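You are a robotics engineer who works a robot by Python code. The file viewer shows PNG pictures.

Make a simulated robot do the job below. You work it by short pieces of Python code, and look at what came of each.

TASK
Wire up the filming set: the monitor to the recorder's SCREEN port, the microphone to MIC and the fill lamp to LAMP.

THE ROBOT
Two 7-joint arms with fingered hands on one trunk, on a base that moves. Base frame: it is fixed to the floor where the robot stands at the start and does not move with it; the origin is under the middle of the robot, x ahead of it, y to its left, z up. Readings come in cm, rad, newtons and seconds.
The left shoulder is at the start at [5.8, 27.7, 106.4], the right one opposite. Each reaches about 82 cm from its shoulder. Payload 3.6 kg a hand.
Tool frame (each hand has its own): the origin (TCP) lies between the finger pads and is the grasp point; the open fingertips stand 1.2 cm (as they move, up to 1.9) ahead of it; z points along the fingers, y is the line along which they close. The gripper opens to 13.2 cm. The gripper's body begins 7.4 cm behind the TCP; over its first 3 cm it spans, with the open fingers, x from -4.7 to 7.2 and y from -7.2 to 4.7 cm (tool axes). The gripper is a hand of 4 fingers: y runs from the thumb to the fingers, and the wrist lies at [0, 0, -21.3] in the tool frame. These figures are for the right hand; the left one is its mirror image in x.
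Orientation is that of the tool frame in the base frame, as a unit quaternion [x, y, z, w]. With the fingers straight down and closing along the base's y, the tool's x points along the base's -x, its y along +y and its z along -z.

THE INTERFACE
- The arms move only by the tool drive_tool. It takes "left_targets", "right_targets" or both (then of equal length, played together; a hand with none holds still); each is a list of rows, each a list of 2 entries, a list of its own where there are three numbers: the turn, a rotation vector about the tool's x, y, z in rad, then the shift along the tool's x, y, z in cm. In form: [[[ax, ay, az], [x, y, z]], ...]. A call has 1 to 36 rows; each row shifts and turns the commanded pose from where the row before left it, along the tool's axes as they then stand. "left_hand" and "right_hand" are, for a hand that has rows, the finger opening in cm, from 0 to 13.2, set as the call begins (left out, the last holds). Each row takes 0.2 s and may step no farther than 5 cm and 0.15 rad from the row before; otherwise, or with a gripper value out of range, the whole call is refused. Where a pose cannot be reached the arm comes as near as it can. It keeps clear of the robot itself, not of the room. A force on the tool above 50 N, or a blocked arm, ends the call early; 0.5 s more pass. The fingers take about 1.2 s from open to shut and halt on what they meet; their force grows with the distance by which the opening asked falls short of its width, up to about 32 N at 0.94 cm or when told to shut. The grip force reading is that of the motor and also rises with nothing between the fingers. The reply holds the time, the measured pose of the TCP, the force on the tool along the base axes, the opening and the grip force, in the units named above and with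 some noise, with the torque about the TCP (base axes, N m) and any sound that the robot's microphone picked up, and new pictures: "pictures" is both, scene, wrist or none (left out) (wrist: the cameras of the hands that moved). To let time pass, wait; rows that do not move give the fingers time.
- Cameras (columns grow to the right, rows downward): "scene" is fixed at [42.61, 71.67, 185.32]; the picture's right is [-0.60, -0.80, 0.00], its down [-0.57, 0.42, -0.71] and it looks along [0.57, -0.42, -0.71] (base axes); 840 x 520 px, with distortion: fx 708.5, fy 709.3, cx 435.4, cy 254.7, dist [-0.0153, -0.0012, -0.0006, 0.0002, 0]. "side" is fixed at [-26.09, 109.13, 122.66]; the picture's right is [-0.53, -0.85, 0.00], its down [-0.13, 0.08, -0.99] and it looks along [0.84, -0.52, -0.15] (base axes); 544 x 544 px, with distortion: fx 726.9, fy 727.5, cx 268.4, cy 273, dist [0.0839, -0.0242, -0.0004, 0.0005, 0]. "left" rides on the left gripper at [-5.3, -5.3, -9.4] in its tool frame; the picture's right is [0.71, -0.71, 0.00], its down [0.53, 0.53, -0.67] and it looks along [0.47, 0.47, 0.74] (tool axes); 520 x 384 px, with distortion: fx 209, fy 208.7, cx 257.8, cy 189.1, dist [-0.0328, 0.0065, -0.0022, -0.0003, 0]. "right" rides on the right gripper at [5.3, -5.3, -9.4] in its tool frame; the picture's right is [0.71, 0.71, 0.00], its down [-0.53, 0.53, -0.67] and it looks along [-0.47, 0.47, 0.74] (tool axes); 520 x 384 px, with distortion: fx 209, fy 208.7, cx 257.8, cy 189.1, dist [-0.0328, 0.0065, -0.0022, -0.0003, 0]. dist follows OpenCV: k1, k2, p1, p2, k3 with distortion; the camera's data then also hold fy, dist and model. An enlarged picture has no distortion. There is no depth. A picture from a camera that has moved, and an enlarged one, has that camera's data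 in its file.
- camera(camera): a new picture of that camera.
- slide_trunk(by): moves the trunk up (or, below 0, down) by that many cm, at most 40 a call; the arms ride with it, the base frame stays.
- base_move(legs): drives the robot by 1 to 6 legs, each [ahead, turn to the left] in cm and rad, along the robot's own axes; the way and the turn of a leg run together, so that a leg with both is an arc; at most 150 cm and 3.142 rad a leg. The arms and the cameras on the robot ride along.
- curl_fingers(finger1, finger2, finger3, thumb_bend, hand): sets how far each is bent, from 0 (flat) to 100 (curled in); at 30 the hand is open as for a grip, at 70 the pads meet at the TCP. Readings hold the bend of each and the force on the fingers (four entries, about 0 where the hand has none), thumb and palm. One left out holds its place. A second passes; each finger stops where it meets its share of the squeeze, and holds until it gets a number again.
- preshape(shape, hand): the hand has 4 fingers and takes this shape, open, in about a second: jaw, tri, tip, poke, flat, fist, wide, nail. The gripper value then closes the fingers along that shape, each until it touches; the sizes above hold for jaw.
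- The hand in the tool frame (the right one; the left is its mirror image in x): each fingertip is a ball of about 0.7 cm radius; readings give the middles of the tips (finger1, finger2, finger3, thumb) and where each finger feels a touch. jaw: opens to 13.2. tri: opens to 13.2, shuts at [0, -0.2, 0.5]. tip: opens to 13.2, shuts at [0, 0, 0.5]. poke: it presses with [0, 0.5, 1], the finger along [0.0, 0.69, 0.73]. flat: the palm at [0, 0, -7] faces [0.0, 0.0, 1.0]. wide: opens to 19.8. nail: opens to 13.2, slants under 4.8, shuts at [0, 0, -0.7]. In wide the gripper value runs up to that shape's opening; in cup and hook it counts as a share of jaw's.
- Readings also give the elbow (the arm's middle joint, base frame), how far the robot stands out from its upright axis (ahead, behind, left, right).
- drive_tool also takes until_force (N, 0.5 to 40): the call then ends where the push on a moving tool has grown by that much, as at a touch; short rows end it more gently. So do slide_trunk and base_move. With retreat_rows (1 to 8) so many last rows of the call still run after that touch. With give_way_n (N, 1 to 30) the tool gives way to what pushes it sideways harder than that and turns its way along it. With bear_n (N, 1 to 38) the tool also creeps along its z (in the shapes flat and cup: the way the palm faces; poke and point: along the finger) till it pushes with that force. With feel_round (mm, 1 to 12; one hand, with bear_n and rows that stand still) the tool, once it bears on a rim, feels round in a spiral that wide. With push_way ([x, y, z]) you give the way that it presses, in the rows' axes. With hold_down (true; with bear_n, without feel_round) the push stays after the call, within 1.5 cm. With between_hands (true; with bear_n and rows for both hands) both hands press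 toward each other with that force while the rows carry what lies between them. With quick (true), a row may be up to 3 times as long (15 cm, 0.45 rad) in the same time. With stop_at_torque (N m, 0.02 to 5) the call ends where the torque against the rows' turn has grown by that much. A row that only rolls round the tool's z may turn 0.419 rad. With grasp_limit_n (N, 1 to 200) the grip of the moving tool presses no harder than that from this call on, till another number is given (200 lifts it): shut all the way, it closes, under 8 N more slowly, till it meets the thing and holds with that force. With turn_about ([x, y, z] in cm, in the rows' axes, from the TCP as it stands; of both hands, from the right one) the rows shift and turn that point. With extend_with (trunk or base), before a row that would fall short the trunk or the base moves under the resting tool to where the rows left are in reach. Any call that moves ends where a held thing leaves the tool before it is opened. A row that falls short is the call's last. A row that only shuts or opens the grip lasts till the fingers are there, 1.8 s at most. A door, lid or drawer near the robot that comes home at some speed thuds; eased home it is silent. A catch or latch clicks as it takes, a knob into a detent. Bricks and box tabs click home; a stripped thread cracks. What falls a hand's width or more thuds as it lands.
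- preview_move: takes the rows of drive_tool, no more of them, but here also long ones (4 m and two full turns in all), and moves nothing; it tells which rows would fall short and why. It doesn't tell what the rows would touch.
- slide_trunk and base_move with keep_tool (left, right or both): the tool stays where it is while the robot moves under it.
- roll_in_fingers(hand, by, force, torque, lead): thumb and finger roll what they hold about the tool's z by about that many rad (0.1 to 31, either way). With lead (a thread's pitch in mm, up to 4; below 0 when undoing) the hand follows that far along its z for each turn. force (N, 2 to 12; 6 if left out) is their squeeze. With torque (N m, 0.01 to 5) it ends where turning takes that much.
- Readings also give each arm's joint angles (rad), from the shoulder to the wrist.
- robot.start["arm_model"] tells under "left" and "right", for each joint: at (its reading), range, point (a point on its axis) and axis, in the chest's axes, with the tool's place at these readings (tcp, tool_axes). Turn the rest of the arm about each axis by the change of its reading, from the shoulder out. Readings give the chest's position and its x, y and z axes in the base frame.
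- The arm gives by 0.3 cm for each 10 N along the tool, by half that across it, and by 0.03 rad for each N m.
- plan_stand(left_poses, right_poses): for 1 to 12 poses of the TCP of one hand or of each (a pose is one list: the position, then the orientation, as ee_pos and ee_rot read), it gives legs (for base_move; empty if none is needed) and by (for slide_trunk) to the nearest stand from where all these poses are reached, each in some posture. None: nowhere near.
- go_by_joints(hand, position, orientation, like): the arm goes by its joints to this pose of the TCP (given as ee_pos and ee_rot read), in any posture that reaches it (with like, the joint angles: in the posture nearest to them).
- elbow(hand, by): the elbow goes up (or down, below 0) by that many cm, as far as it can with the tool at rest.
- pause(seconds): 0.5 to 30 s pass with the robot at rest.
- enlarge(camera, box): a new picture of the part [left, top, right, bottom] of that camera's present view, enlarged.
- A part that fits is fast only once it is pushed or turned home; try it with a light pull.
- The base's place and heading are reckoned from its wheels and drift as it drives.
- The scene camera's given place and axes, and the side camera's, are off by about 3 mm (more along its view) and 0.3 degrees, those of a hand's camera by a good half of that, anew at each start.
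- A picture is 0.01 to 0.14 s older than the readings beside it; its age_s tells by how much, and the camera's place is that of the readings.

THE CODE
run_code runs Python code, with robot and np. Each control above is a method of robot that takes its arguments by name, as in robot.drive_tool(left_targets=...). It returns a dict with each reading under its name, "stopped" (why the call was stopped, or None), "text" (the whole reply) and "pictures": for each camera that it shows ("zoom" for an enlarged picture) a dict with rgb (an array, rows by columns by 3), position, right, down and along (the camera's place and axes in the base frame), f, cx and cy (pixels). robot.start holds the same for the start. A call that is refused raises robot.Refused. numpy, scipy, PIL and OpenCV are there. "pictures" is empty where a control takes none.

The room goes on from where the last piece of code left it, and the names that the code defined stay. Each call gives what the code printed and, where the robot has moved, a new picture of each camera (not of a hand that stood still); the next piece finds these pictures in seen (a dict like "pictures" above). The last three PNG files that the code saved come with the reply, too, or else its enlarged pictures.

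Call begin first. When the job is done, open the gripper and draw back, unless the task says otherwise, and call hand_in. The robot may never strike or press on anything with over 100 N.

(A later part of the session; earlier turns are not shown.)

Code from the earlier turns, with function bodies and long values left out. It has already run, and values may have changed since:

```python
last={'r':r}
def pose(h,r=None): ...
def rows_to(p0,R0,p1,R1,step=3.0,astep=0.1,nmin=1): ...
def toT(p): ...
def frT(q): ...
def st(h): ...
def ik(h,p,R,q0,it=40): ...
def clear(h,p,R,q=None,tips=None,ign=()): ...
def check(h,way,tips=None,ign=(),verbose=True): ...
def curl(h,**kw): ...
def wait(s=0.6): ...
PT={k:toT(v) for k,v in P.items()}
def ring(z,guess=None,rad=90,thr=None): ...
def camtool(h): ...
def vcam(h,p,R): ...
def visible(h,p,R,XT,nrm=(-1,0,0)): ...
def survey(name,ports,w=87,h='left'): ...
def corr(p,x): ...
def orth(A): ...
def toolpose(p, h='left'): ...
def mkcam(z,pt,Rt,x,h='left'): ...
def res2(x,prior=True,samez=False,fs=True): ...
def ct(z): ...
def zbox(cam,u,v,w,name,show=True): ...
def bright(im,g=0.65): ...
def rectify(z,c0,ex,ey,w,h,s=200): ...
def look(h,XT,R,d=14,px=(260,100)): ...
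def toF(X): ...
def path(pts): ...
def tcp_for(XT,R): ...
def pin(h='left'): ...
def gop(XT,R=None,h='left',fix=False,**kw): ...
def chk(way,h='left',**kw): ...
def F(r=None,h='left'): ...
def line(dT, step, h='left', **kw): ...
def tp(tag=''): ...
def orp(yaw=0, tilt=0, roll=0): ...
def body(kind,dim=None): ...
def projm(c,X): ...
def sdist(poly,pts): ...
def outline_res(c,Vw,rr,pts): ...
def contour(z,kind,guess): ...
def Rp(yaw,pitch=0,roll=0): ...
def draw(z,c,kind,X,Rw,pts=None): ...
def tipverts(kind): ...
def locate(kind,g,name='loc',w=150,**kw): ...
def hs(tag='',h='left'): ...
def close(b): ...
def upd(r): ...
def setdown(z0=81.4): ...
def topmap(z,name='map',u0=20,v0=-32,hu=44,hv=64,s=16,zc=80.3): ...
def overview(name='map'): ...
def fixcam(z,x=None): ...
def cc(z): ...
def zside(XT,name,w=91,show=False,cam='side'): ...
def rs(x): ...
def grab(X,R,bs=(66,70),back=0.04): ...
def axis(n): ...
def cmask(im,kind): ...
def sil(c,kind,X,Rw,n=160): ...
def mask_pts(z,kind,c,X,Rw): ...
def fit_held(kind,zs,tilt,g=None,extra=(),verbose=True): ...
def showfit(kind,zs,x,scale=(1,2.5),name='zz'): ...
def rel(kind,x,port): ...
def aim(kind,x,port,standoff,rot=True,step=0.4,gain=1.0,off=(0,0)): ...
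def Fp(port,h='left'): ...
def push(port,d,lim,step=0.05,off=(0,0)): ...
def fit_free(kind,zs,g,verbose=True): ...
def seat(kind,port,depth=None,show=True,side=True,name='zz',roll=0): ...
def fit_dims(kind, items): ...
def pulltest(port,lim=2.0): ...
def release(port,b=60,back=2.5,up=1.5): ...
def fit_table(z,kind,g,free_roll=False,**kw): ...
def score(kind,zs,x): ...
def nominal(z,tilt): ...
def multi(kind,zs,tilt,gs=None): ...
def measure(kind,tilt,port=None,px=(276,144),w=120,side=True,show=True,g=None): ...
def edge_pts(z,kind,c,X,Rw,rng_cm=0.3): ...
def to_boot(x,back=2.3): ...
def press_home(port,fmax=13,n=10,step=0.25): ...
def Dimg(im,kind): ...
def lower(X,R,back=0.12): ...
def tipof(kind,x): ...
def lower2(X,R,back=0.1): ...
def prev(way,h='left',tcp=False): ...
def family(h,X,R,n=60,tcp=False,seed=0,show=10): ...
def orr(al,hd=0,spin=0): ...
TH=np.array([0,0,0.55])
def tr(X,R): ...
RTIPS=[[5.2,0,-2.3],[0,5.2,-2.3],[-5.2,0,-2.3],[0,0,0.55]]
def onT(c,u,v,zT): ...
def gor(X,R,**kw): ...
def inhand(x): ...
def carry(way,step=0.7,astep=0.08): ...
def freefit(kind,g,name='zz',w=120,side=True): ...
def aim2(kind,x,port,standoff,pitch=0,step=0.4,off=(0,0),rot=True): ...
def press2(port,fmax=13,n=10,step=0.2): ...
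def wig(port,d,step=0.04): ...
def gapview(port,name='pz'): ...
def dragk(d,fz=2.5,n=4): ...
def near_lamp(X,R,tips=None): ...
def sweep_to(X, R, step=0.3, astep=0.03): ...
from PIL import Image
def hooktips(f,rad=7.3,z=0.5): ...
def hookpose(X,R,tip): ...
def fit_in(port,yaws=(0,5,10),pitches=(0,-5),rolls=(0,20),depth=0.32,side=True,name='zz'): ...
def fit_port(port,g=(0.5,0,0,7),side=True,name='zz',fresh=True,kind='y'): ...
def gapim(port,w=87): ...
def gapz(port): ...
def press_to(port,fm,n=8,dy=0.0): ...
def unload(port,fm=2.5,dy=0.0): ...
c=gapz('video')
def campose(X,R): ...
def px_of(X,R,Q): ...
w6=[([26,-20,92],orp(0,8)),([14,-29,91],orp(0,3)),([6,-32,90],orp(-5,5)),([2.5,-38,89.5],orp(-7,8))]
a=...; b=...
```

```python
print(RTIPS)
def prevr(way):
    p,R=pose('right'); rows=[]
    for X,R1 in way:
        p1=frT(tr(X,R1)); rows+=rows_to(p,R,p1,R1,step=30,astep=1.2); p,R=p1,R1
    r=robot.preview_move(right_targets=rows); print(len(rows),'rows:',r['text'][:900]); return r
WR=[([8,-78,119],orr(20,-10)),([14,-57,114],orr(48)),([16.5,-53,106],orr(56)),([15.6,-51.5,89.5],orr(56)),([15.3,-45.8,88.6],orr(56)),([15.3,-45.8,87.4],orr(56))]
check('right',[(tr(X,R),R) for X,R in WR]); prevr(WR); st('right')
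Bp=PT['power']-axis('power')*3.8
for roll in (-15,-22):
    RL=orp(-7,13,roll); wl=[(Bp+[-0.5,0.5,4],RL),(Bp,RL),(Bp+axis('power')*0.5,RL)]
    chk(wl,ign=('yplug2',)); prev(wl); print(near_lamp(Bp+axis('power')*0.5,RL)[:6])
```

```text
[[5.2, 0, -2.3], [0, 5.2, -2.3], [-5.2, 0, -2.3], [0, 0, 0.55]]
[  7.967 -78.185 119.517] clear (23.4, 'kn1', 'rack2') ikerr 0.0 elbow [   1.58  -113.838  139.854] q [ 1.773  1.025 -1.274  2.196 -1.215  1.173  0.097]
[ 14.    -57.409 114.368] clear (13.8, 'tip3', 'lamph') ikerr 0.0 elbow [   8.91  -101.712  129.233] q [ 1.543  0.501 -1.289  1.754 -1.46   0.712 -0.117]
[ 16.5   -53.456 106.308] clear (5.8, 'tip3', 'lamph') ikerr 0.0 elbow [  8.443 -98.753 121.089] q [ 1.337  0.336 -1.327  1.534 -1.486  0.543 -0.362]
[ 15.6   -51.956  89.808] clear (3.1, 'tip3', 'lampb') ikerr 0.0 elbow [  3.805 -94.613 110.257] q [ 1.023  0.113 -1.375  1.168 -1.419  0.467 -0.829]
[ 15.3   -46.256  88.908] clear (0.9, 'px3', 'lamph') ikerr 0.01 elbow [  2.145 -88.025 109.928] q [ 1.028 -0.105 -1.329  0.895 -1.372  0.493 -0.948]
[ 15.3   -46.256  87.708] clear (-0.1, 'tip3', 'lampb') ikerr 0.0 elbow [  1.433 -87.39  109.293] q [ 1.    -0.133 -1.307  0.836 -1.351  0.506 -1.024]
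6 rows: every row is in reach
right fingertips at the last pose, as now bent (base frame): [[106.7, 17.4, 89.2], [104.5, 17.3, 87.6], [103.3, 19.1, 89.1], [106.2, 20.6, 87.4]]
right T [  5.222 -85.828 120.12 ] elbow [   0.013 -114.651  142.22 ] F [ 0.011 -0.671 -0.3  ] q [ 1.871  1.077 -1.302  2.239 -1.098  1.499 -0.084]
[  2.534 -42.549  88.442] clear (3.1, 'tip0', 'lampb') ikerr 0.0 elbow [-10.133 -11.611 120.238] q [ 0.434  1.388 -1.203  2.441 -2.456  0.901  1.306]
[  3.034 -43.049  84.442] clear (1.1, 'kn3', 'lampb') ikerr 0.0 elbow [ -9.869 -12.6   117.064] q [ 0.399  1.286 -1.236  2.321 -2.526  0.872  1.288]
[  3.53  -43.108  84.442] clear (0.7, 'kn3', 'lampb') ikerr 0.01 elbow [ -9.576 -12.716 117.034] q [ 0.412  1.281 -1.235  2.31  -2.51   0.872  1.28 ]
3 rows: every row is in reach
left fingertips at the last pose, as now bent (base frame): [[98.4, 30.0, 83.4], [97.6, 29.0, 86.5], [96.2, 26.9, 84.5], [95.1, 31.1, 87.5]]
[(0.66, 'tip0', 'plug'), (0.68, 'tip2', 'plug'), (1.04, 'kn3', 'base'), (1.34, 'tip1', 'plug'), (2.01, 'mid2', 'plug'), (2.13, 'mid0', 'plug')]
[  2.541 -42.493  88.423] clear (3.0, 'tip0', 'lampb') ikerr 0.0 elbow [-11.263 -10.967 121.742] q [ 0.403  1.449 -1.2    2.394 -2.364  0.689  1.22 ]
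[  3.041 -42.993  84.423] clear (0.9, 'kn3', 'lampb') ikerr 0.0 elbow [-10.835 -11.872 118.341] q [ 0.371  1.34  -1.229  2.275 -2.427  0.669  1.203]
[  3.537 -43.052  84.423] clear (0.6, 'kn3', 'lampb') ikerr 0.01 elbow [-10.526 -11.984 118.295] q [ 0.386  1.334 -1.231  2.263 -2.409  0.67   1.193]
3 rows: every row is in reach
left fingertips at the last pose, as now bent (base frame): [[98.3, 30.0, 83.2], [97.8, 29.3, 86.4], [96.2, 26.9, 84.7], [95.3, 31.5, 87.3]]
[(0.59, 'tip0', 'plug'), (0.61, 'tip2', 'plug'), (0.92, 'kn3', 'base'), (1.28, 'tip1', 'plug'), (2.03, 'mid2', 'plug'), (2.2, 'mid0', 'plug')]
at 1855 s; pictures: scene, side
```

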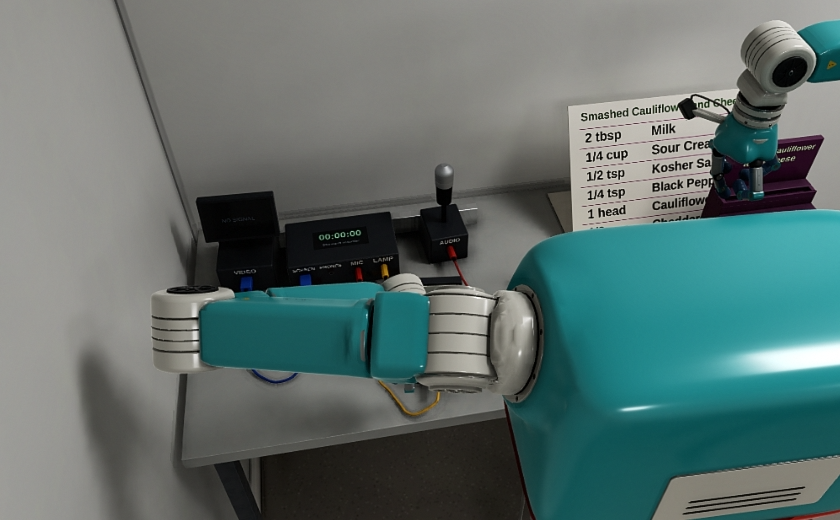

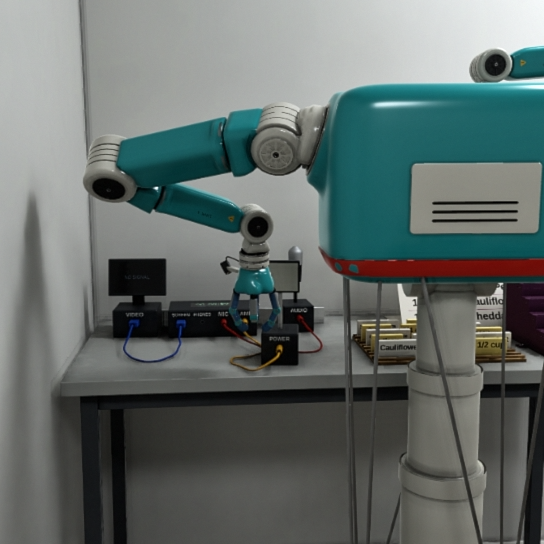

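```python
for i,(X,R) in enumerate(WR[:4]):
    r=gor(X,R,step=2.5 if i<3 else 1.2,astep=0.08)
    st('right')
    if r['stopped']: break
wait(0.5)
print(clear('right',*pose('right'),np.array(last['r']['right_joint angles']))[:5])
zside(np.array([14,-49,89]),'zs',w=130,show=True)
```

```text
right T [  7.849 -78.249 119.36 ] elbow [   1.685 -114.028  139.74 ] F [-0.227  0.22   0.5  ] q [ 1.765  1.025 -1.257  2.206 -1.218  1.182  0.112]
right T [ 14.057 -57.429 114.45 ] elbow [   9.133 -101.786  129.12 ] F [ 0.759  0.057 -0.7  ] q [ 1.541  0.501 -1.278  1.759 -1.473  0.724 -0.101]
right T [ 16.575 -53.345 106.31 ] elbow [  8.591 -98.99  121.17 ] F [ 0.447  0.007 -0.8  ] q [ 1.333  0.333 -1.316  1.541 -1.506  0.555 -0.353]
right T [ 15.574 -52.028  89.83 ] elbow [  3.809 -94.873 110.33 ] F [ 0.501 -0.529  0.3  ] q [ 1.019  0.12  -1.367  1.183 -1.44   0.476 -0.812]
[(3.1, 'tip3', 'lampb'), (3.8, 'kn3', 'lamph'), (4.1, 'palm', 'board'), (4.2, 'mid3', 'lamph'), (4.7, 'px1', 'board')]
at 1864 s; pictures: scene, right, side, zs.png
```

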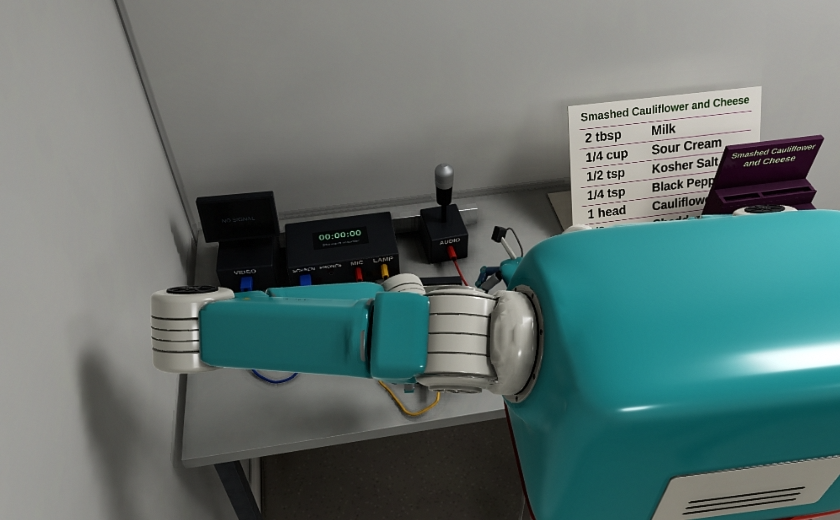

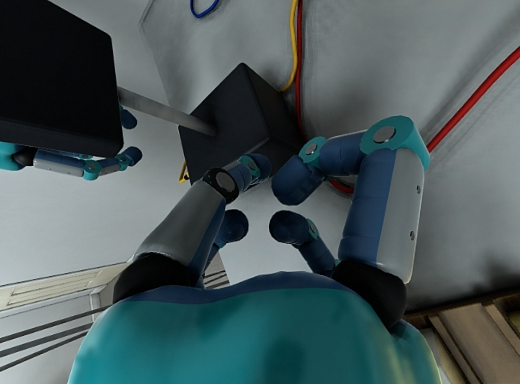

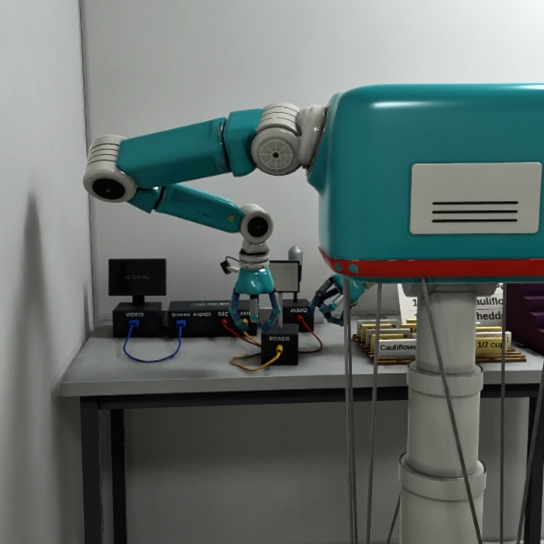

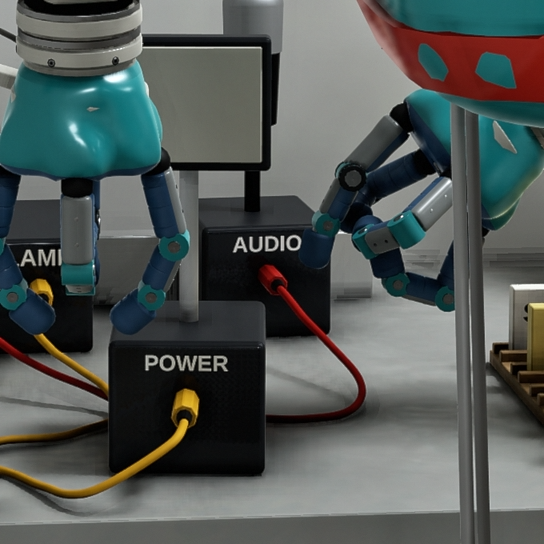

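```python
r=gor(*WR[4],step=0.5,until_force=2.5); st('right'); print(r['stopped'])
if not r['stopped']:
    r=line([0,0,-1.8],0.08,h='right',until_force=2.5); wait(0.5); st('right'); print(r['stopped'])
    p,R=pose('right'); print('tip',toT(p+R.apply(TH)), 'F',F(h='right'), last['r']['right_touch'] if 'right_touch' in last['r'] else None)
zside(np.array([14,-46,89]),'zs',w=110,show=True)
```

```text
right T [ 15.412 -46.498  88.88 ] elbow [  2.824 -88.216 109.94 ] F [-0.227  0.22  -0.2  ] q [ 1.031 -0.094 -1.328  0.918 -1.398  0.492 -0.909]
None
STOPPED: stopped in row 19 (right hand): the force on the tool changed by as much as was asked; the comm
right T [ 15.24 -46.34  87.74] elbow [  1.61  -87.596 109.37 ] F [0.844 0.327 2.3  ] q [ 1.002 -0.124 -1.311  0.86  -1.377  0.501 -0.984]
stopped in row 19 (right hand): the force on the tool changed by as much as was asked; the commanded pose now lies on the row's line, as far along as the tool got
tip [ 15.241 -45.884  87.432] F [-0.036  0.026  1.83 ] [None, None, None, [-0.02, 0.36, 0.8]]
at 1871 s; pictures: scene, right, side, zs.png
```

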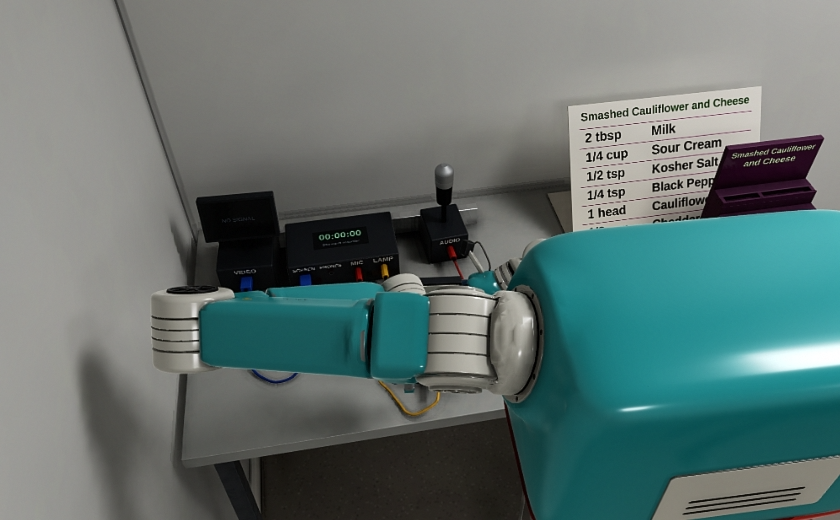

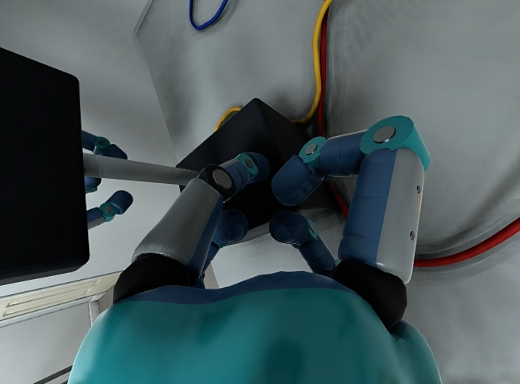

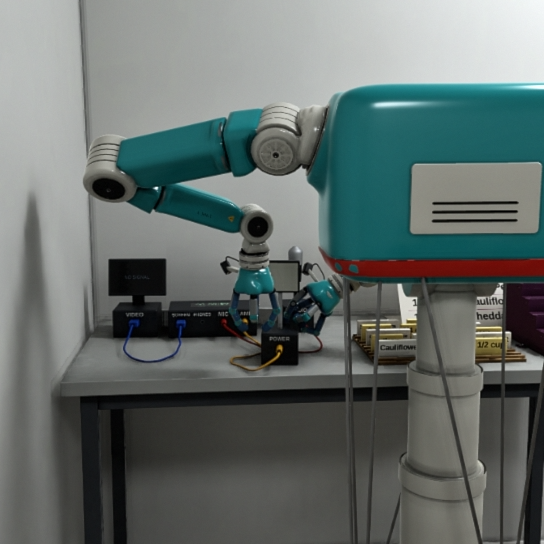

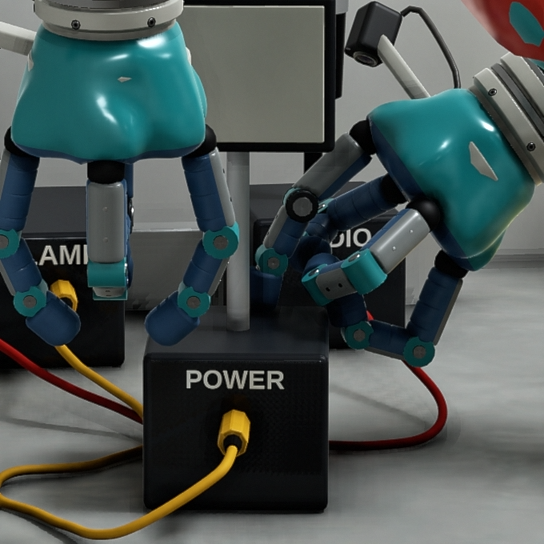

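```python
p,R=pose('right'); pw=list(map(float,R.inv().apply([0,0,-1])))
r=upd(robot.drive_tool(right_targets=[[[0,0,0],[0,0,0]]]*4,bear_n=16,push_way=pw,hold_down=True)); print(r['stopped']); wait(0.5); print('right F',F(h='right'))
RL=orp(-7,13,-15)
r=gop(Bp+[-0.5,0.5,4],RL,step=0.8,astep=0.05,until_force=3); 
r=gop(Bp+[-0.1,0,1.4],RL,step=0.4,astep=0.05,until_force=2); wait(0.5); hs(); print('right F',F(h='right'))
xp=fit_port('power',g=(0.87,-1.4,1.3,-30))
```

```text
None
right F [-0.431 -3.979 15.38 ]
 pin [  2.844 -43.21   85.54 ] F [-0.   0.1  0.1] bend [62.0, 86.0, 62.0, 100.0] tips [-2.0, -0.05, 0.46] [2.04, -0.07, 0.5] ff [0.1, 0.0, 0.0, 0.0, 0.2, 0.1] touch None
right F [ 1.095 -1.302 17.45 ]
depth,yaw,pitch,roll [  0.896  -1.42    1.518 -29.492] off [-0.009 -0.045  0.064] score 388
pin rel plug [-2.457 -0.116  1.636]
at 1879 s; pictures: scene, left, side, zz.png
```

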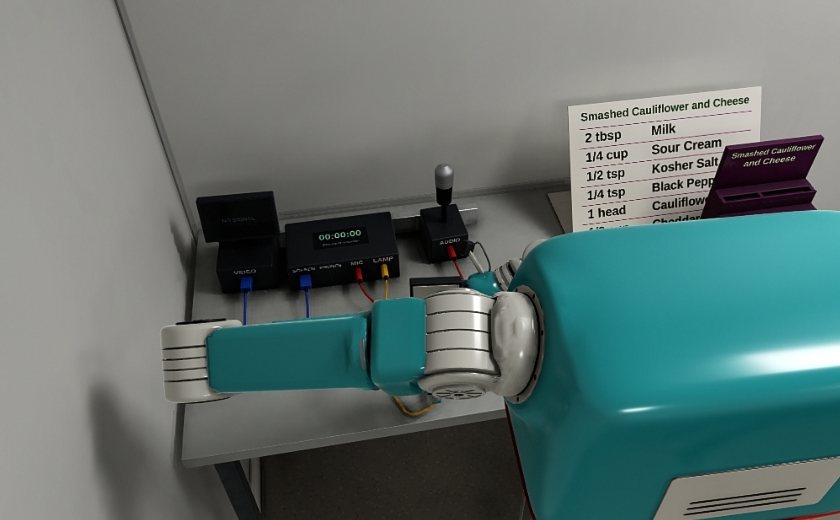

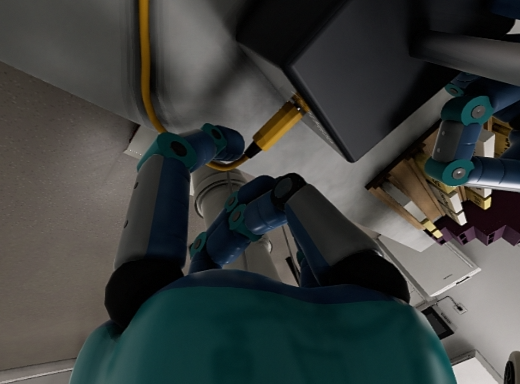

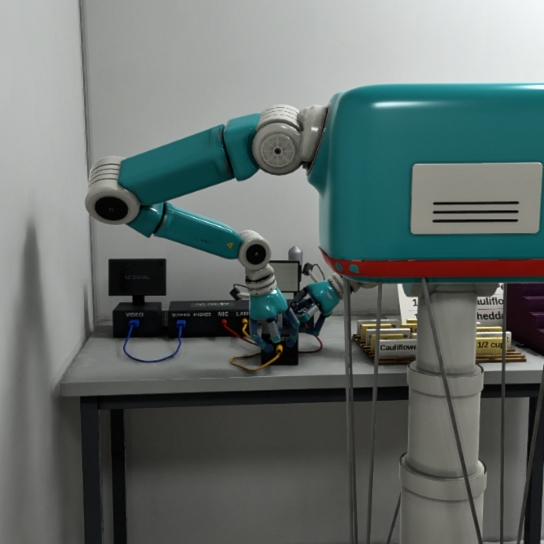

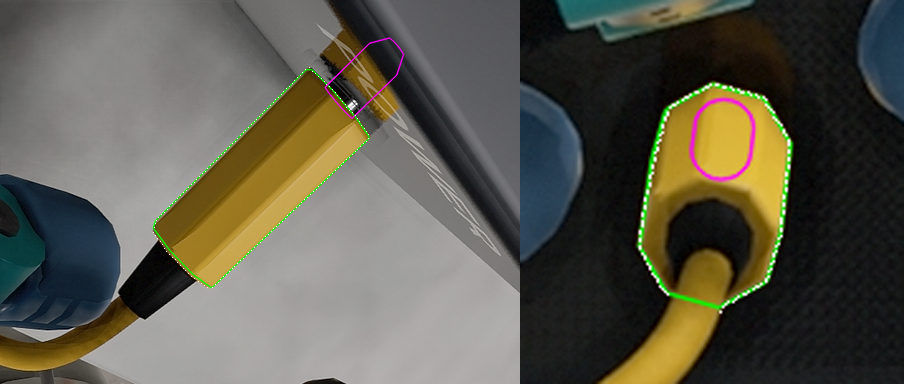

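```python
to_boot(xp,2.22); hs()
xp=fit_port('power',g=(0.89,-1.4,1.5,-30)); to_boot(xp,2.22); line([0,0,0.05],0.05); wait(0.5)
xp=fit_port('power',g=(0.89,-1.4,1.5,-30))
close(66); close(68); close(70); wait(0.5); hs(); print('right F',F(h='right'))
```

```text
shift [ 0.294  0.075 -1.629]
 pin [  3.186 -43.021  83.8  ] F [ 0.3  0.3 -0. ] bend [62.0, 86.0, 62.0, 100.0] tips [-2.0, -0.05, 0.46] [2.04, -0.07, 0.5] ff [0.1, 0.0, 0.0, 0.0, 0.1, 0.0] touch None
depth,yaw,pitch,roll [  0.839  -1.49    1.388 -30.507] off [-0.011  0.042 -0.019] score 375
pin rel plug [-2.095 -0.062  0.01 ]
shift [-0.115  0.079 -0.013]
depth,yaw,pitch,roll [  0.869  -1.504   1.499 -29.355] off [-0.004  0.024  0.013] score 361
pin rel plug [-2.206  0.061  0.057]
66 pin [  3.211 -42.94   83.87 ] F [0.2 0.4 0. ] bend [66.0, 86.0, 66.0, 100.0] tips [-1.3, -0.07, 0.54] [1.32, -0.02, 0.52] ff [0.0, 0.1, 0.1, 0.0, 0.0, 0.0] touch None
68 pin [  3.207 -42.953  83.88 ] F [ 0.2 -0.   0. ] bend [68.0, 86.0, 68.0, 100.0] tips [-1.09, -0.02, 0.44] [1.09, -0.03, 0.46] ff [0.0, 0.1, 0.0, 0.1, 0.1, 0.0] touch None
70 pin [  3.189 -42.962  83.88 ] F [ 0.1 -0.5  0.3] bend [68.0, 86.0, 69.0, 100.0] tips [-0.85, -0.04, 0.57] [0.75, -0.01, 0.62] ff [5.1, 0.0, 5.5, 0.1, 0.0, 0.1] touch [[-0.4, 0.05, 0.65], None, [0.34, -0.07, 0.58], None]
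 pin [  3.193 -42.949  83.87 ] F [-0.6 -0.2  0.1] bend [68.0, 86.0, 69.0, 100.0] tips [-0.85, -0.04, 0.57] [0.75, -0.01, 0.62] ff [5.6, 0.1, 6.1, 0.0, 0.1, 0.0] touch [[-0.39, 0.03, 0.61], None, [0.26, -0.16, 0.62], None]
right F [-0.321 -1.419 16.16 ]
at 1888 s; pictures: scene, left, side, zz.png
```

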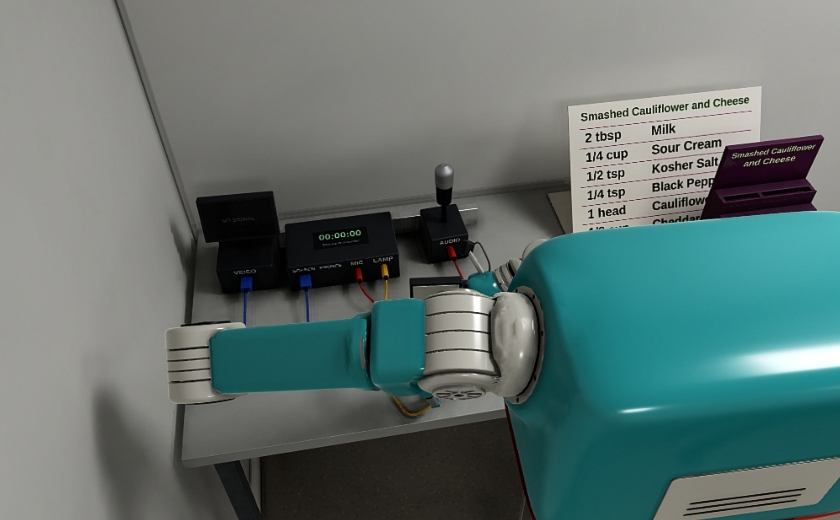

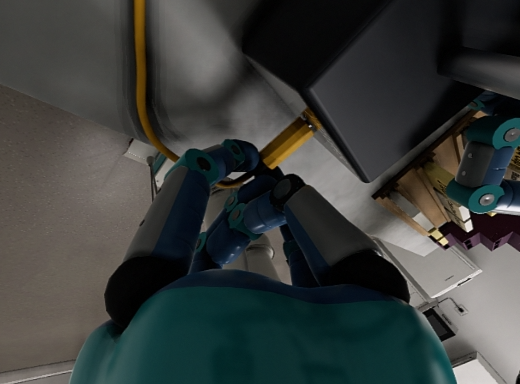

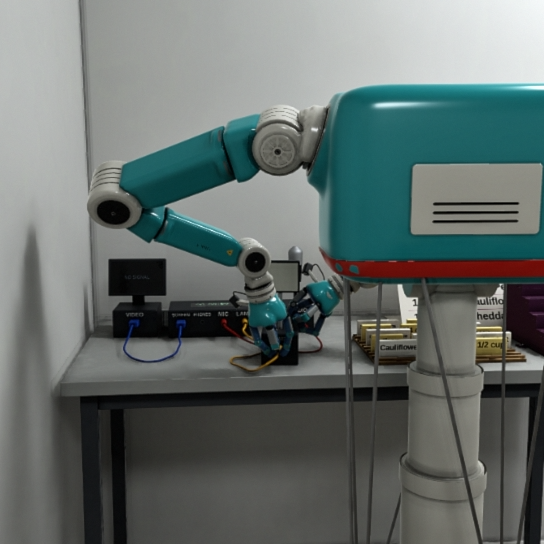

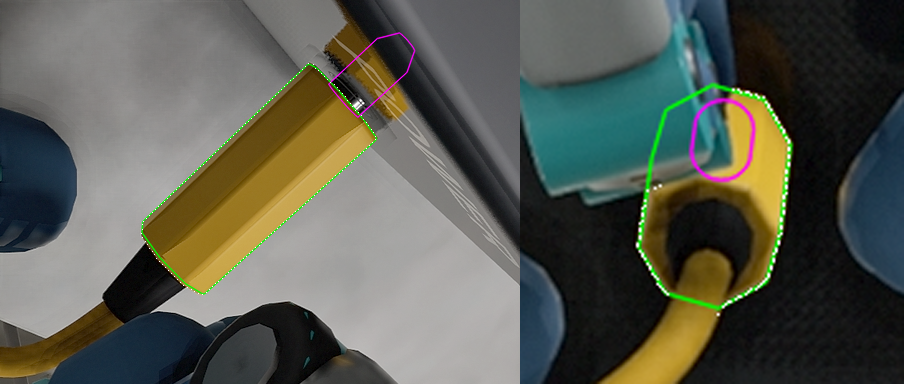

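```python
close(71); wait(0.5); hs()
sn=False
sn|=wig('power',[0.08,-0.06,0.03]); sn|=wig('power',[0.08,-0.05,0.02])
sn|=press_to('power',11.5,n=9,dy=-0.01)
print(sn); hs(); a=gapz('power'); Image.fromarray(a).save('g3.png'); xp=fit_port('power',g=(0.95,0,0,-30))
```

```text
71 pin [  3.194 -42.971  83.89 ] F [-0.3 -0.4 -0. ] bend [68.0, 86.0, 69.0, 100.0] tips [-0.85, -0.04, 0.57] [0.77, 0.03, 0.62] ff [2.9, 0.0, 3.4, 0.0, 0.0, 0.0] touch [[-0.38, -0.02, 0.65], None, [0.28, -0.03, 0.67], None]
 pin [  3.189 -42.962  83.88 ] F [-0.9 -0.7  0.6] bend [68.0, 86.0, 70.0, 100.0] tips [-0.85, -0.04, 0.57] [0.64, -0.05, 0.63] ff [6.9, 0.1, 7.4, 0.0, 0.0, 0.0] touch [[-0.5, -0.02, 0.69], None, [0.17, -0.06, 0.62], None]
[0.08, -0.06, 0.03] pin [-3.773  0.131 -0.001] F [-2.3 -0.4  0.2] ff 5.6 7.2 right [ 0.  -1.9 16.7] 
[0.08, -0.05, 0.02] pin [-3.758  0.092  0.059] F [-2.7 -0.  -0.2] ff 5.8 6.9 right [-0.2 -1.5 15.7] 
[0.1, -0.01, 0] pin [-3.576  0.109 -0.112] F [-3.3  0.6  0.1] ff 7.2 5.4 right [-0.1 -1.7 15.5] 
[0.1, -0.01, 0] pin [-3.543  0.095 -0.122] F [-4.4  0.2  0. ] ff 7.2 5.7 right [ 0.3 -1.5 15.8] 
[0.1, -0.01, 0] pin [-3.529  0.058 -0.232] F [-5.7  0.7  0.3] ff 7.3 6.0 right [ 0.2 -1.  14.8] 
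[0.1, -0.01, 0] pin [-3.465  0.016 -0.112] F [-5.5 -1.7  0.1] ff 2.6 7.1 right [ 0.1 -2.7 16.7] 
[0.1, -0.01, 0] pin [-3.361  0.039 -0.162] F [-6.4 -1.5 -0.2] ff 4.2 4.9 right [ 1.8 -1.1 15.4] 
[0.1, -0.01, 0] pin [-3.364  0.025 -0.172] F [-6.7 -1.4 -0.5] ff 4.1 6.3 right [ 2.  -1.2 15.4] 
[0.1, -0.01, 0] pin [-2.9    0.147 -0.102] F [-2.   0.7 -0.6] ff 4.4 2.4 right [ 0.7 -2.4 16.9] 
[0.1, -0.01, 0] pin [-2.951  0.027 -0.392] F [-2.7 -0.1  0.1] ff 6.5 6.2 right [ 1.  -2.6 16.5] 
[0.1, -0.01, 0] pin [-2.929  0.03  -0.412] F [-2.8 -0.9 -0.2] ff 6.5 6.3 right [ 0.7 -1.3 16.1] 
False
 pin [  3.998 -43.262  83.56 ] F [-2.9 -0.5 -0.2] bend [70.0, 86.0, 69.0, 100.0] tips [-0.62, -0.02, 0.5] [0.68, 0.09, 0.62] ff [6.5, 0.0, 6.3, 0.0, 0.0, 0.0] touch [[-0.4, -0.06, 0.22], None, [0.5, -0.14, 0.23], None]
power cam [  8.085 -35.803  92.74 ]
depth,yaw,pitch,roll [  1.044  -0.91   -8.038 -34.329] off [ 0.01   0.025 -0.03 ] score 199
pin rel plug [-1.411 -0.089 -0.709]
at 1907 s; pictures: scene, left, side, g3.png, zz.png
```

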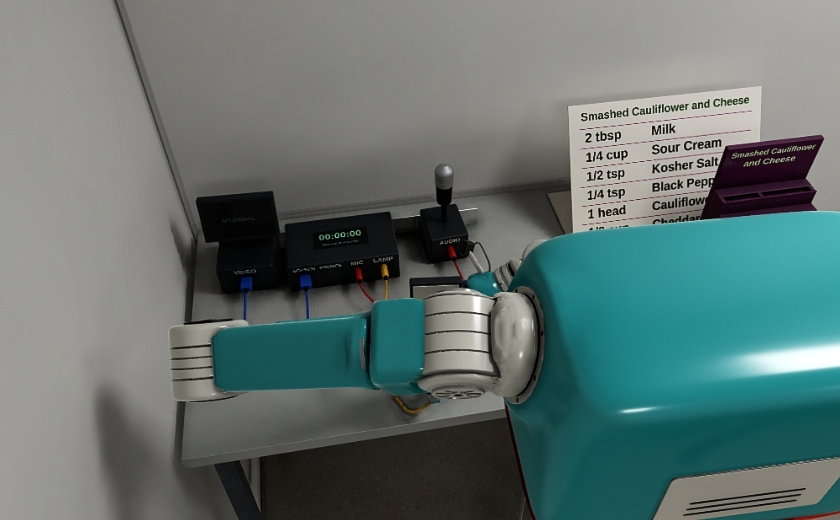

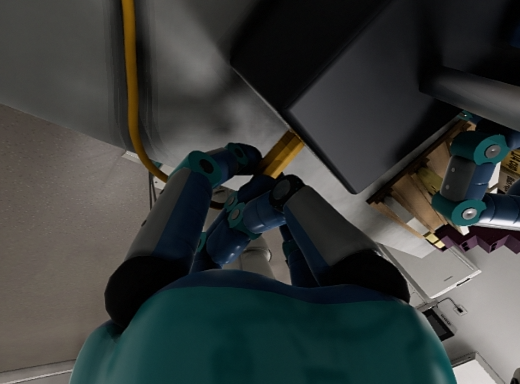

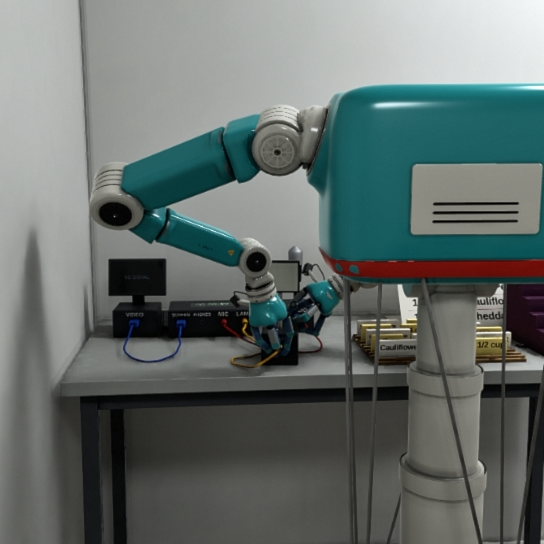

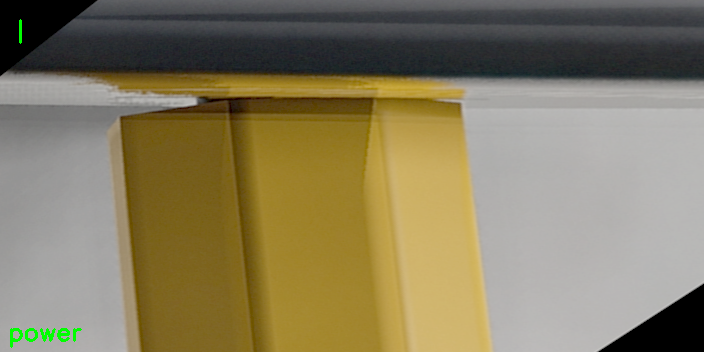

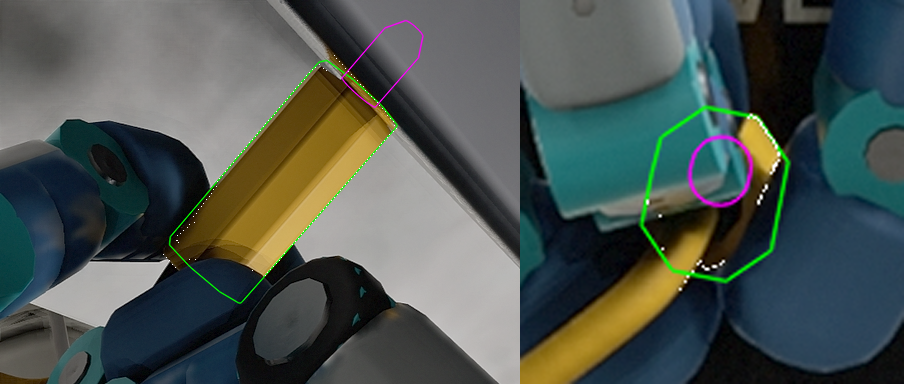

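```python
curl('left',finger1=68,finger3=68); hs(); curl('left',finger1=65,finger3=65); hs(); curl('left',finger1=62,finger3=62)
line(-axis('power')*0.8+[0,0,0.5],0.15); wait(0.5); hs(); print('right F',F(h='right'))
xp=fit_port('power',g=(0.93,0,-4,-32)); a=gapz('power'); Image.fromarray(a).save('g3.png')
```

```text
pin [  4.302 -43.408  83.85 ] F [-1.1 -0.4 -0.1] bend [66.0, 86.0, 67.0, 100.0] tips [-1.24, 0.0, 0.71] [0.81, -0.02, 0.81] ff [3.2, 0.1, 3.8, 0.0, 0.0, 0.0] touch [[-0.88, -0.01, 0.54], None, [0.42, -0.15, 0.55], None]
 pin [  4.324 -43.384  83.869] F [0.  0.3 0.1] bend [65.0, 86.0, 65.0, 100.0] tips [-1.47, -0.04, 0.58] [1.29, 0.06, 0.78] ff [0.0, 0.0, 0.2, 0.1, 0.0, 0.1] touch None
 pin [  3.463 -43.246  84.509] F [ 0.1 -0.1 -0. ] bend [62.0, 86.0, 62.0, 100.0] tips [-2.0, 0.07, 0.53] [2.0, 0.0, 0.55] ff [0.0, 0.0, 0.0, 0.1, 0.0, 0.0] touch None
right F [ 1.107 -1.498 16.26 ]
depth,yaw,pitch,roll [  0.938  -0.371  -2.883 -32.222] off [ 0.009 -0.028  0.035] score 376
pin rel plug [-2.029  0.03   0.286]
power cam [  7.353 -35.609  93.41 ]
at 1913 s; pictures: scene, left, side, zz.png, g3.png
```

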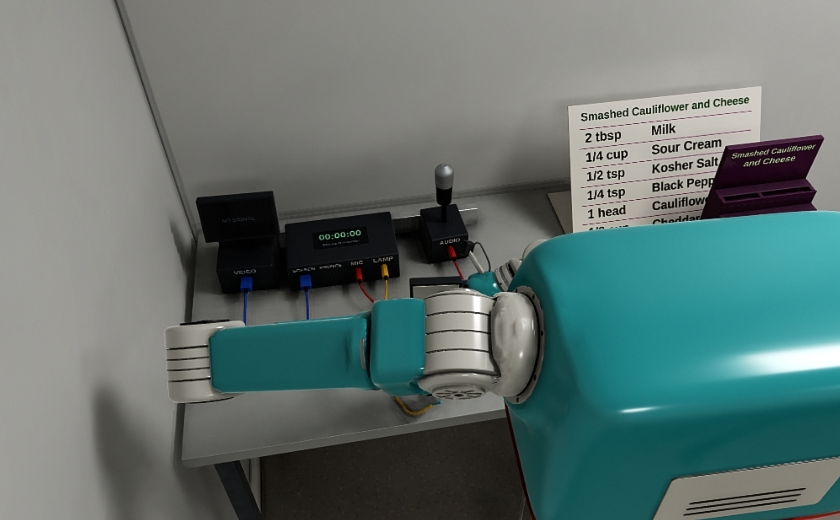

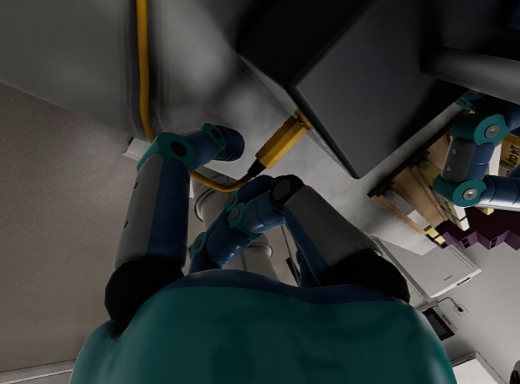

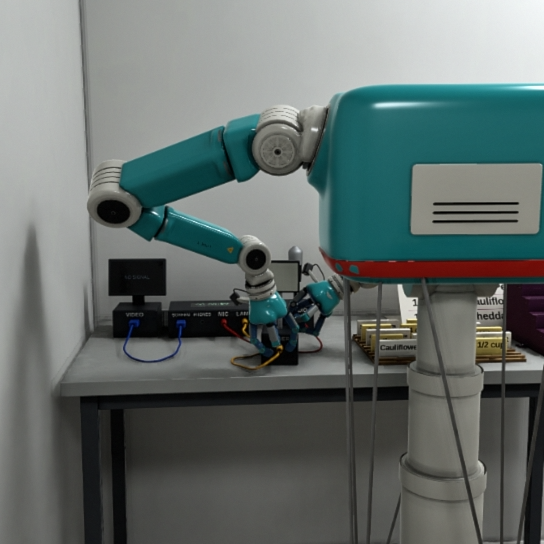

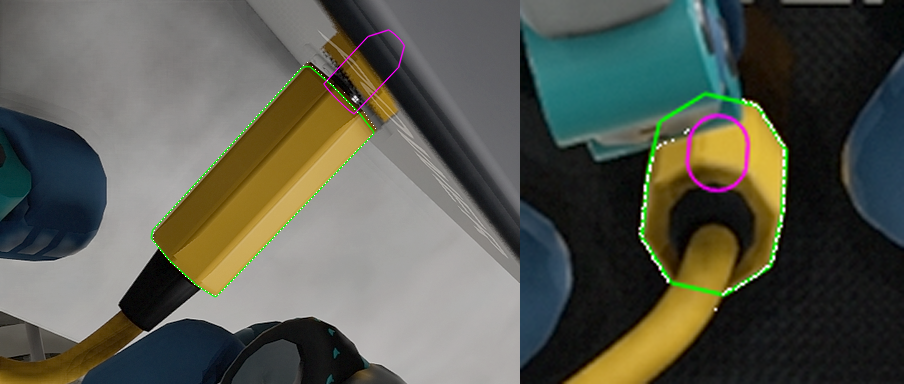

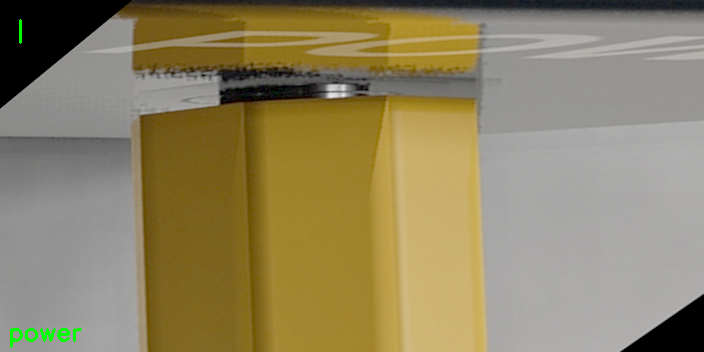

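```python
to_boot(xp,2.2); line([0,0,0.04],0.04); wait(0.5)
xp=fit_port('power',g=(0.92,-0.4,-2.9,-32))
close(66); close(68); close(70); close(72); wait(0.5); hs()
def slipz():
    r=last['r']; t=r['left_touch']; tp=r['left_fingertips']
    if not t or t[0] is None or t[2] is None: return None
    return round((t[0][2]+t[2][2]-tp[0][2]-tp[2][2])/2,2)
print(slipz())
sn=False
for d in ([0.06,0,-0.09],[0.06,0,-0.09]):
    sn|=wig('power',d); print('  slip',slipz())
xp=fit_port('power',g=(0.92,0,-1,-32))
```

```text
shift [-0.188 -0.006 -0.277]
depth,yaw,pitch,roll [  0.891  -0.409  -2.936 -32.499] off [-0.002 -0.038  0.053] score 361
pin rel plug [-2.155 -0.04  -0.043]
66 pin [  3.23  -43.232  84.179] F [ 0.  -0.1 -0. ] bend [66.0, 86.0, 66.0, 100.0] tips [-1.36, 0.0, 0.5] [1.41, -0.03, 0.53] ff [0.0, 0.1, 0.0, 0.0, 0.0, 0.0] touch None
68 pin [  3.234 -43.241  84.179] F [-0.  -0.1 -0.1] bend [68.0, 86.0, 68.0, 100.0] tips [-1.05, 0.01, 0.52] [1.0, 0.01, 0.44] ff [0.1, 0.0, 0.1, 0.0, 0.0, 0.1] touch None
70 pin [  3.212 -43.242  84.169] F [-0.3  0.   0.2] bend [69.0, 86.0, 69.0, 100.0] tips [-0.77, 0.02, 0.6] [0.64, -0.06, 0.57] ff [5.5, 0.1, 5.4, 0.1, 0.1, 0.0] touch [[-0.38, -0.09, 0.46], None, [0.32, -0.14, 0.63], None]
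72 pin [  3.22  -43.192  83.949] F [ 0.3  0.  -0.1] bend [71.0, 86.0, 70.0, 100.0] tips [-0.71, 0.04, 0.43] [0.83, 0.07, 0.41] ff [8.8, 0.0, 7.8, 0.1, 0.1, 0.1] touch [[-0.26, -0.05, 0.31], None, [0.45, -0.03, 0.3], None]
 pin [  3.225 -43.201  83.949] F [0.4 0.2 0.1] bend [71.0, 86.0, 70.0, 100.0] tips [-0.71, 0.04, 0.43] [0.83, 0.07, 0.41] ff [8.8, 0.0, 7.9, 0.0, 0.0, 0.1] touch [[-0.25, -0.08, 0.29], None, [0.39, -0.05, 0.27], None]
-0.14
[0.06, 0, -0.09] pin [-3.71   0.042 -0.072] F [-0.1 -1.1  0.2] ff 8.3 8.0 right [-0.2 -2.5 16.6] 
  slip -0.15
[0.06, 0, -0.09] pin [-3.768 -0.033  0.018] F [ 0.2 -0.1 -0.2] ff 8.3 7.3 right [-0.2 -0.5 16.2] 
  slip -0.15
depth,yaw,pitch,roll [  0.862  -0.939  -4.897 -32.21 ] off [-0.015 -0.026  0.042] score 274
pin rel plug [-2.116 -0.035 -0.354]
at 1923 s; pictures: scene, left, side, zz.png
```

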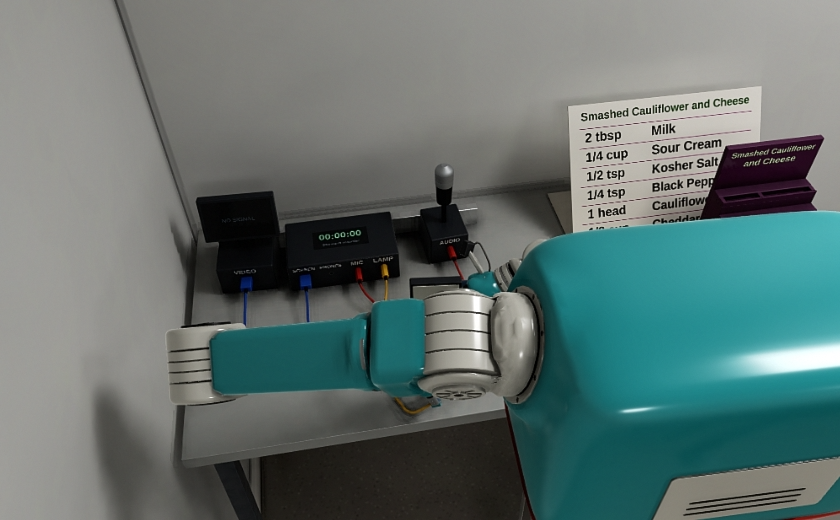

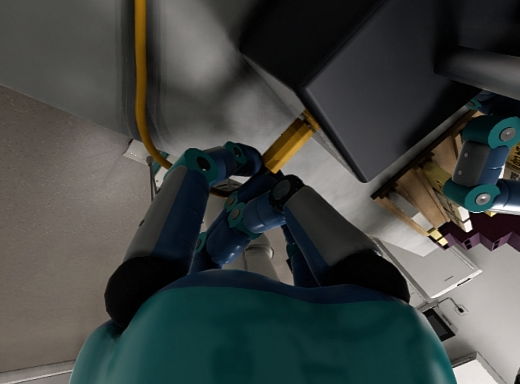

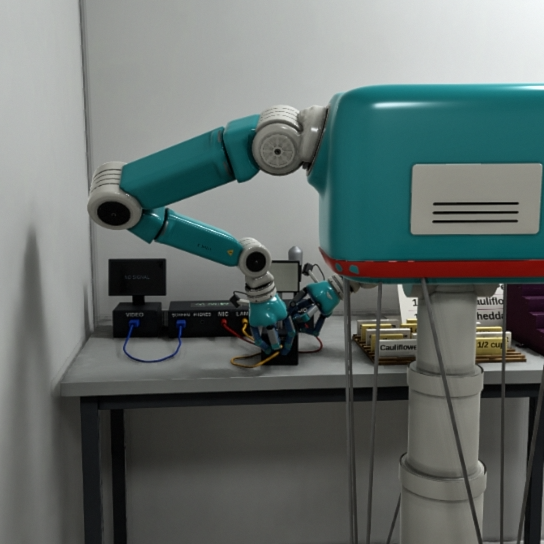

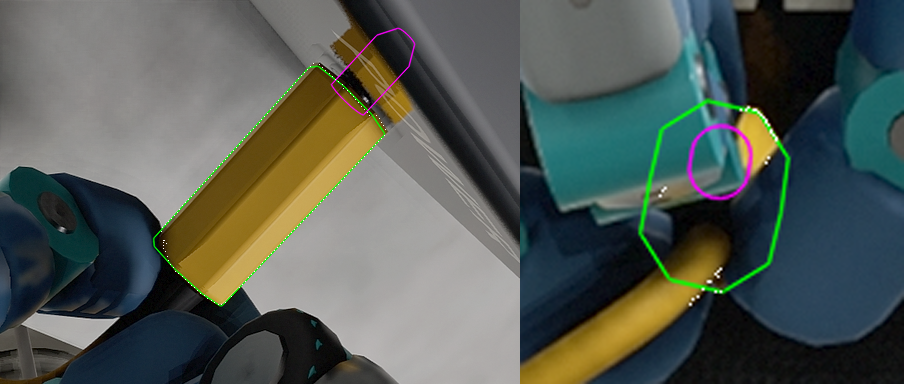

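```python
curl('left',finger1=69,finger3=69); curl('left',finger1=66,finger3=66); curl('left',finger1=63,finger3=63); wait(0.5)
xp=fit_port('power',g=(0.9,-0.4,-2.9,-32)); to_boot(xp,2.2); line([0,0,0.17],0.05); wait(0.5)
xp=fit_port('power',g=(0.9,-0.4,-2.9,-32))
close(66); close(68); close(70); wait(0.5); hs(); print(slipz())
close(72); wait(0.5); hs(); print(slipz())
xp=fit_port('power',g=(0.9,-0.4,-2,-32))
```

```text
depth,yaw,pitch,roll [  0.853  -1.282  -2.363 -33.033] off [-0.003 -0.03   0.052] score 363
pin rel plug [-2.136 -0.086 -0.164]
shift [-0.044  0.093  0.167]
depth,yaw,pitch,roll [  0.881  -1.263  -2.169 -33.908] off [ 0.    -0.027  0.044] score 371
pin rel plug [-2.15  -0.002  0.121]
66 pin [  3.165 -43.086  84.269] F [-0.1 -0.   0.2] bend [66.0, 86.0, 66.0, 100.0] tips [-1.35, -0.03, 0.5] [1.28, -0.04, 0.48] ff [0.0, 0.1, 0.0, 0.0, 0.0, 0.1] touch None
68 pin [  3.165 -43.086  84.269] F [ 0.1 -0.3  0. ] bend [68.0, 86.0, 68.0, 100.0] tips [-0.91, -0.07, 0.52] [1.05, 0.0, 0.51] ff [0.0, 0.0, 0.1, 0.1, 0.1, 0.0] touch None
70 pin [  3.164 -43.063  84.249] F [-0.6  0.2 -0. ] bend [69.0, 86.0, 69.0, 100.0] tips [-0.63, -0.05, 0.62] [0.89, 0.05, 0.61] ff [4.8, 0.0, 3.8, 0.1, 0.0, 0.1] touch [[-0.28, 0.01, 0.75], None, [0.39, -0.02, 0.69], None]
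 pin [  3.147 -43.095  84.309] F [-0.2  0.2 -0.3] bend [69.0, 86.0, 69.0, 100.0] tips [-0.63, -0.05, 0.62] [0.89, 0.05, 0.61] ff [4.7, 0.1, 3.8, 0.0, 0.1, 0.0] touch [[-0.24, -0.01, 0.7], None, [0.45, -0.03, 0.76], None]
0.11
72 pin [  3.17  -43.117  84.299] F [ 0.3 -0.4 -0.1] bend [70.0, 86.0, 71.0, 100.0] tips [-0.82, -0.02, 0.44] [0.7, 0.04, 0.39] ff [8.7, 0.1, 8.2, 0.1, 0.0, 0.1] touch [[-0.46, -0.01, 0.49], None, [0.39, 0.0, 0.46], None]
 pin [  3.165 -43.108  84.299] F [ 0.3 -0.3 -0. ] bend [70.0, 86.0, 71.0, 100.0] tips [-0.82, -0.02, 0.44] [0.7, 0.04, 0.39] ff [8.5, 0.1, 8.4, 0.0, 0.0, 0.0] touch [[-0.39, 0.0, 0.5], None, [0.24, 0.0, 0.55], None]
0.11
depth,yaw,pitch,roll [  0.883  -2.265  -2.839 -33.689] off [-0.011 -0.011  0.023] score 285
pin rel plug [-2.149 -0.094  0.12 ]
at 1936 s; pictures: scene, left, side, zz.png
```

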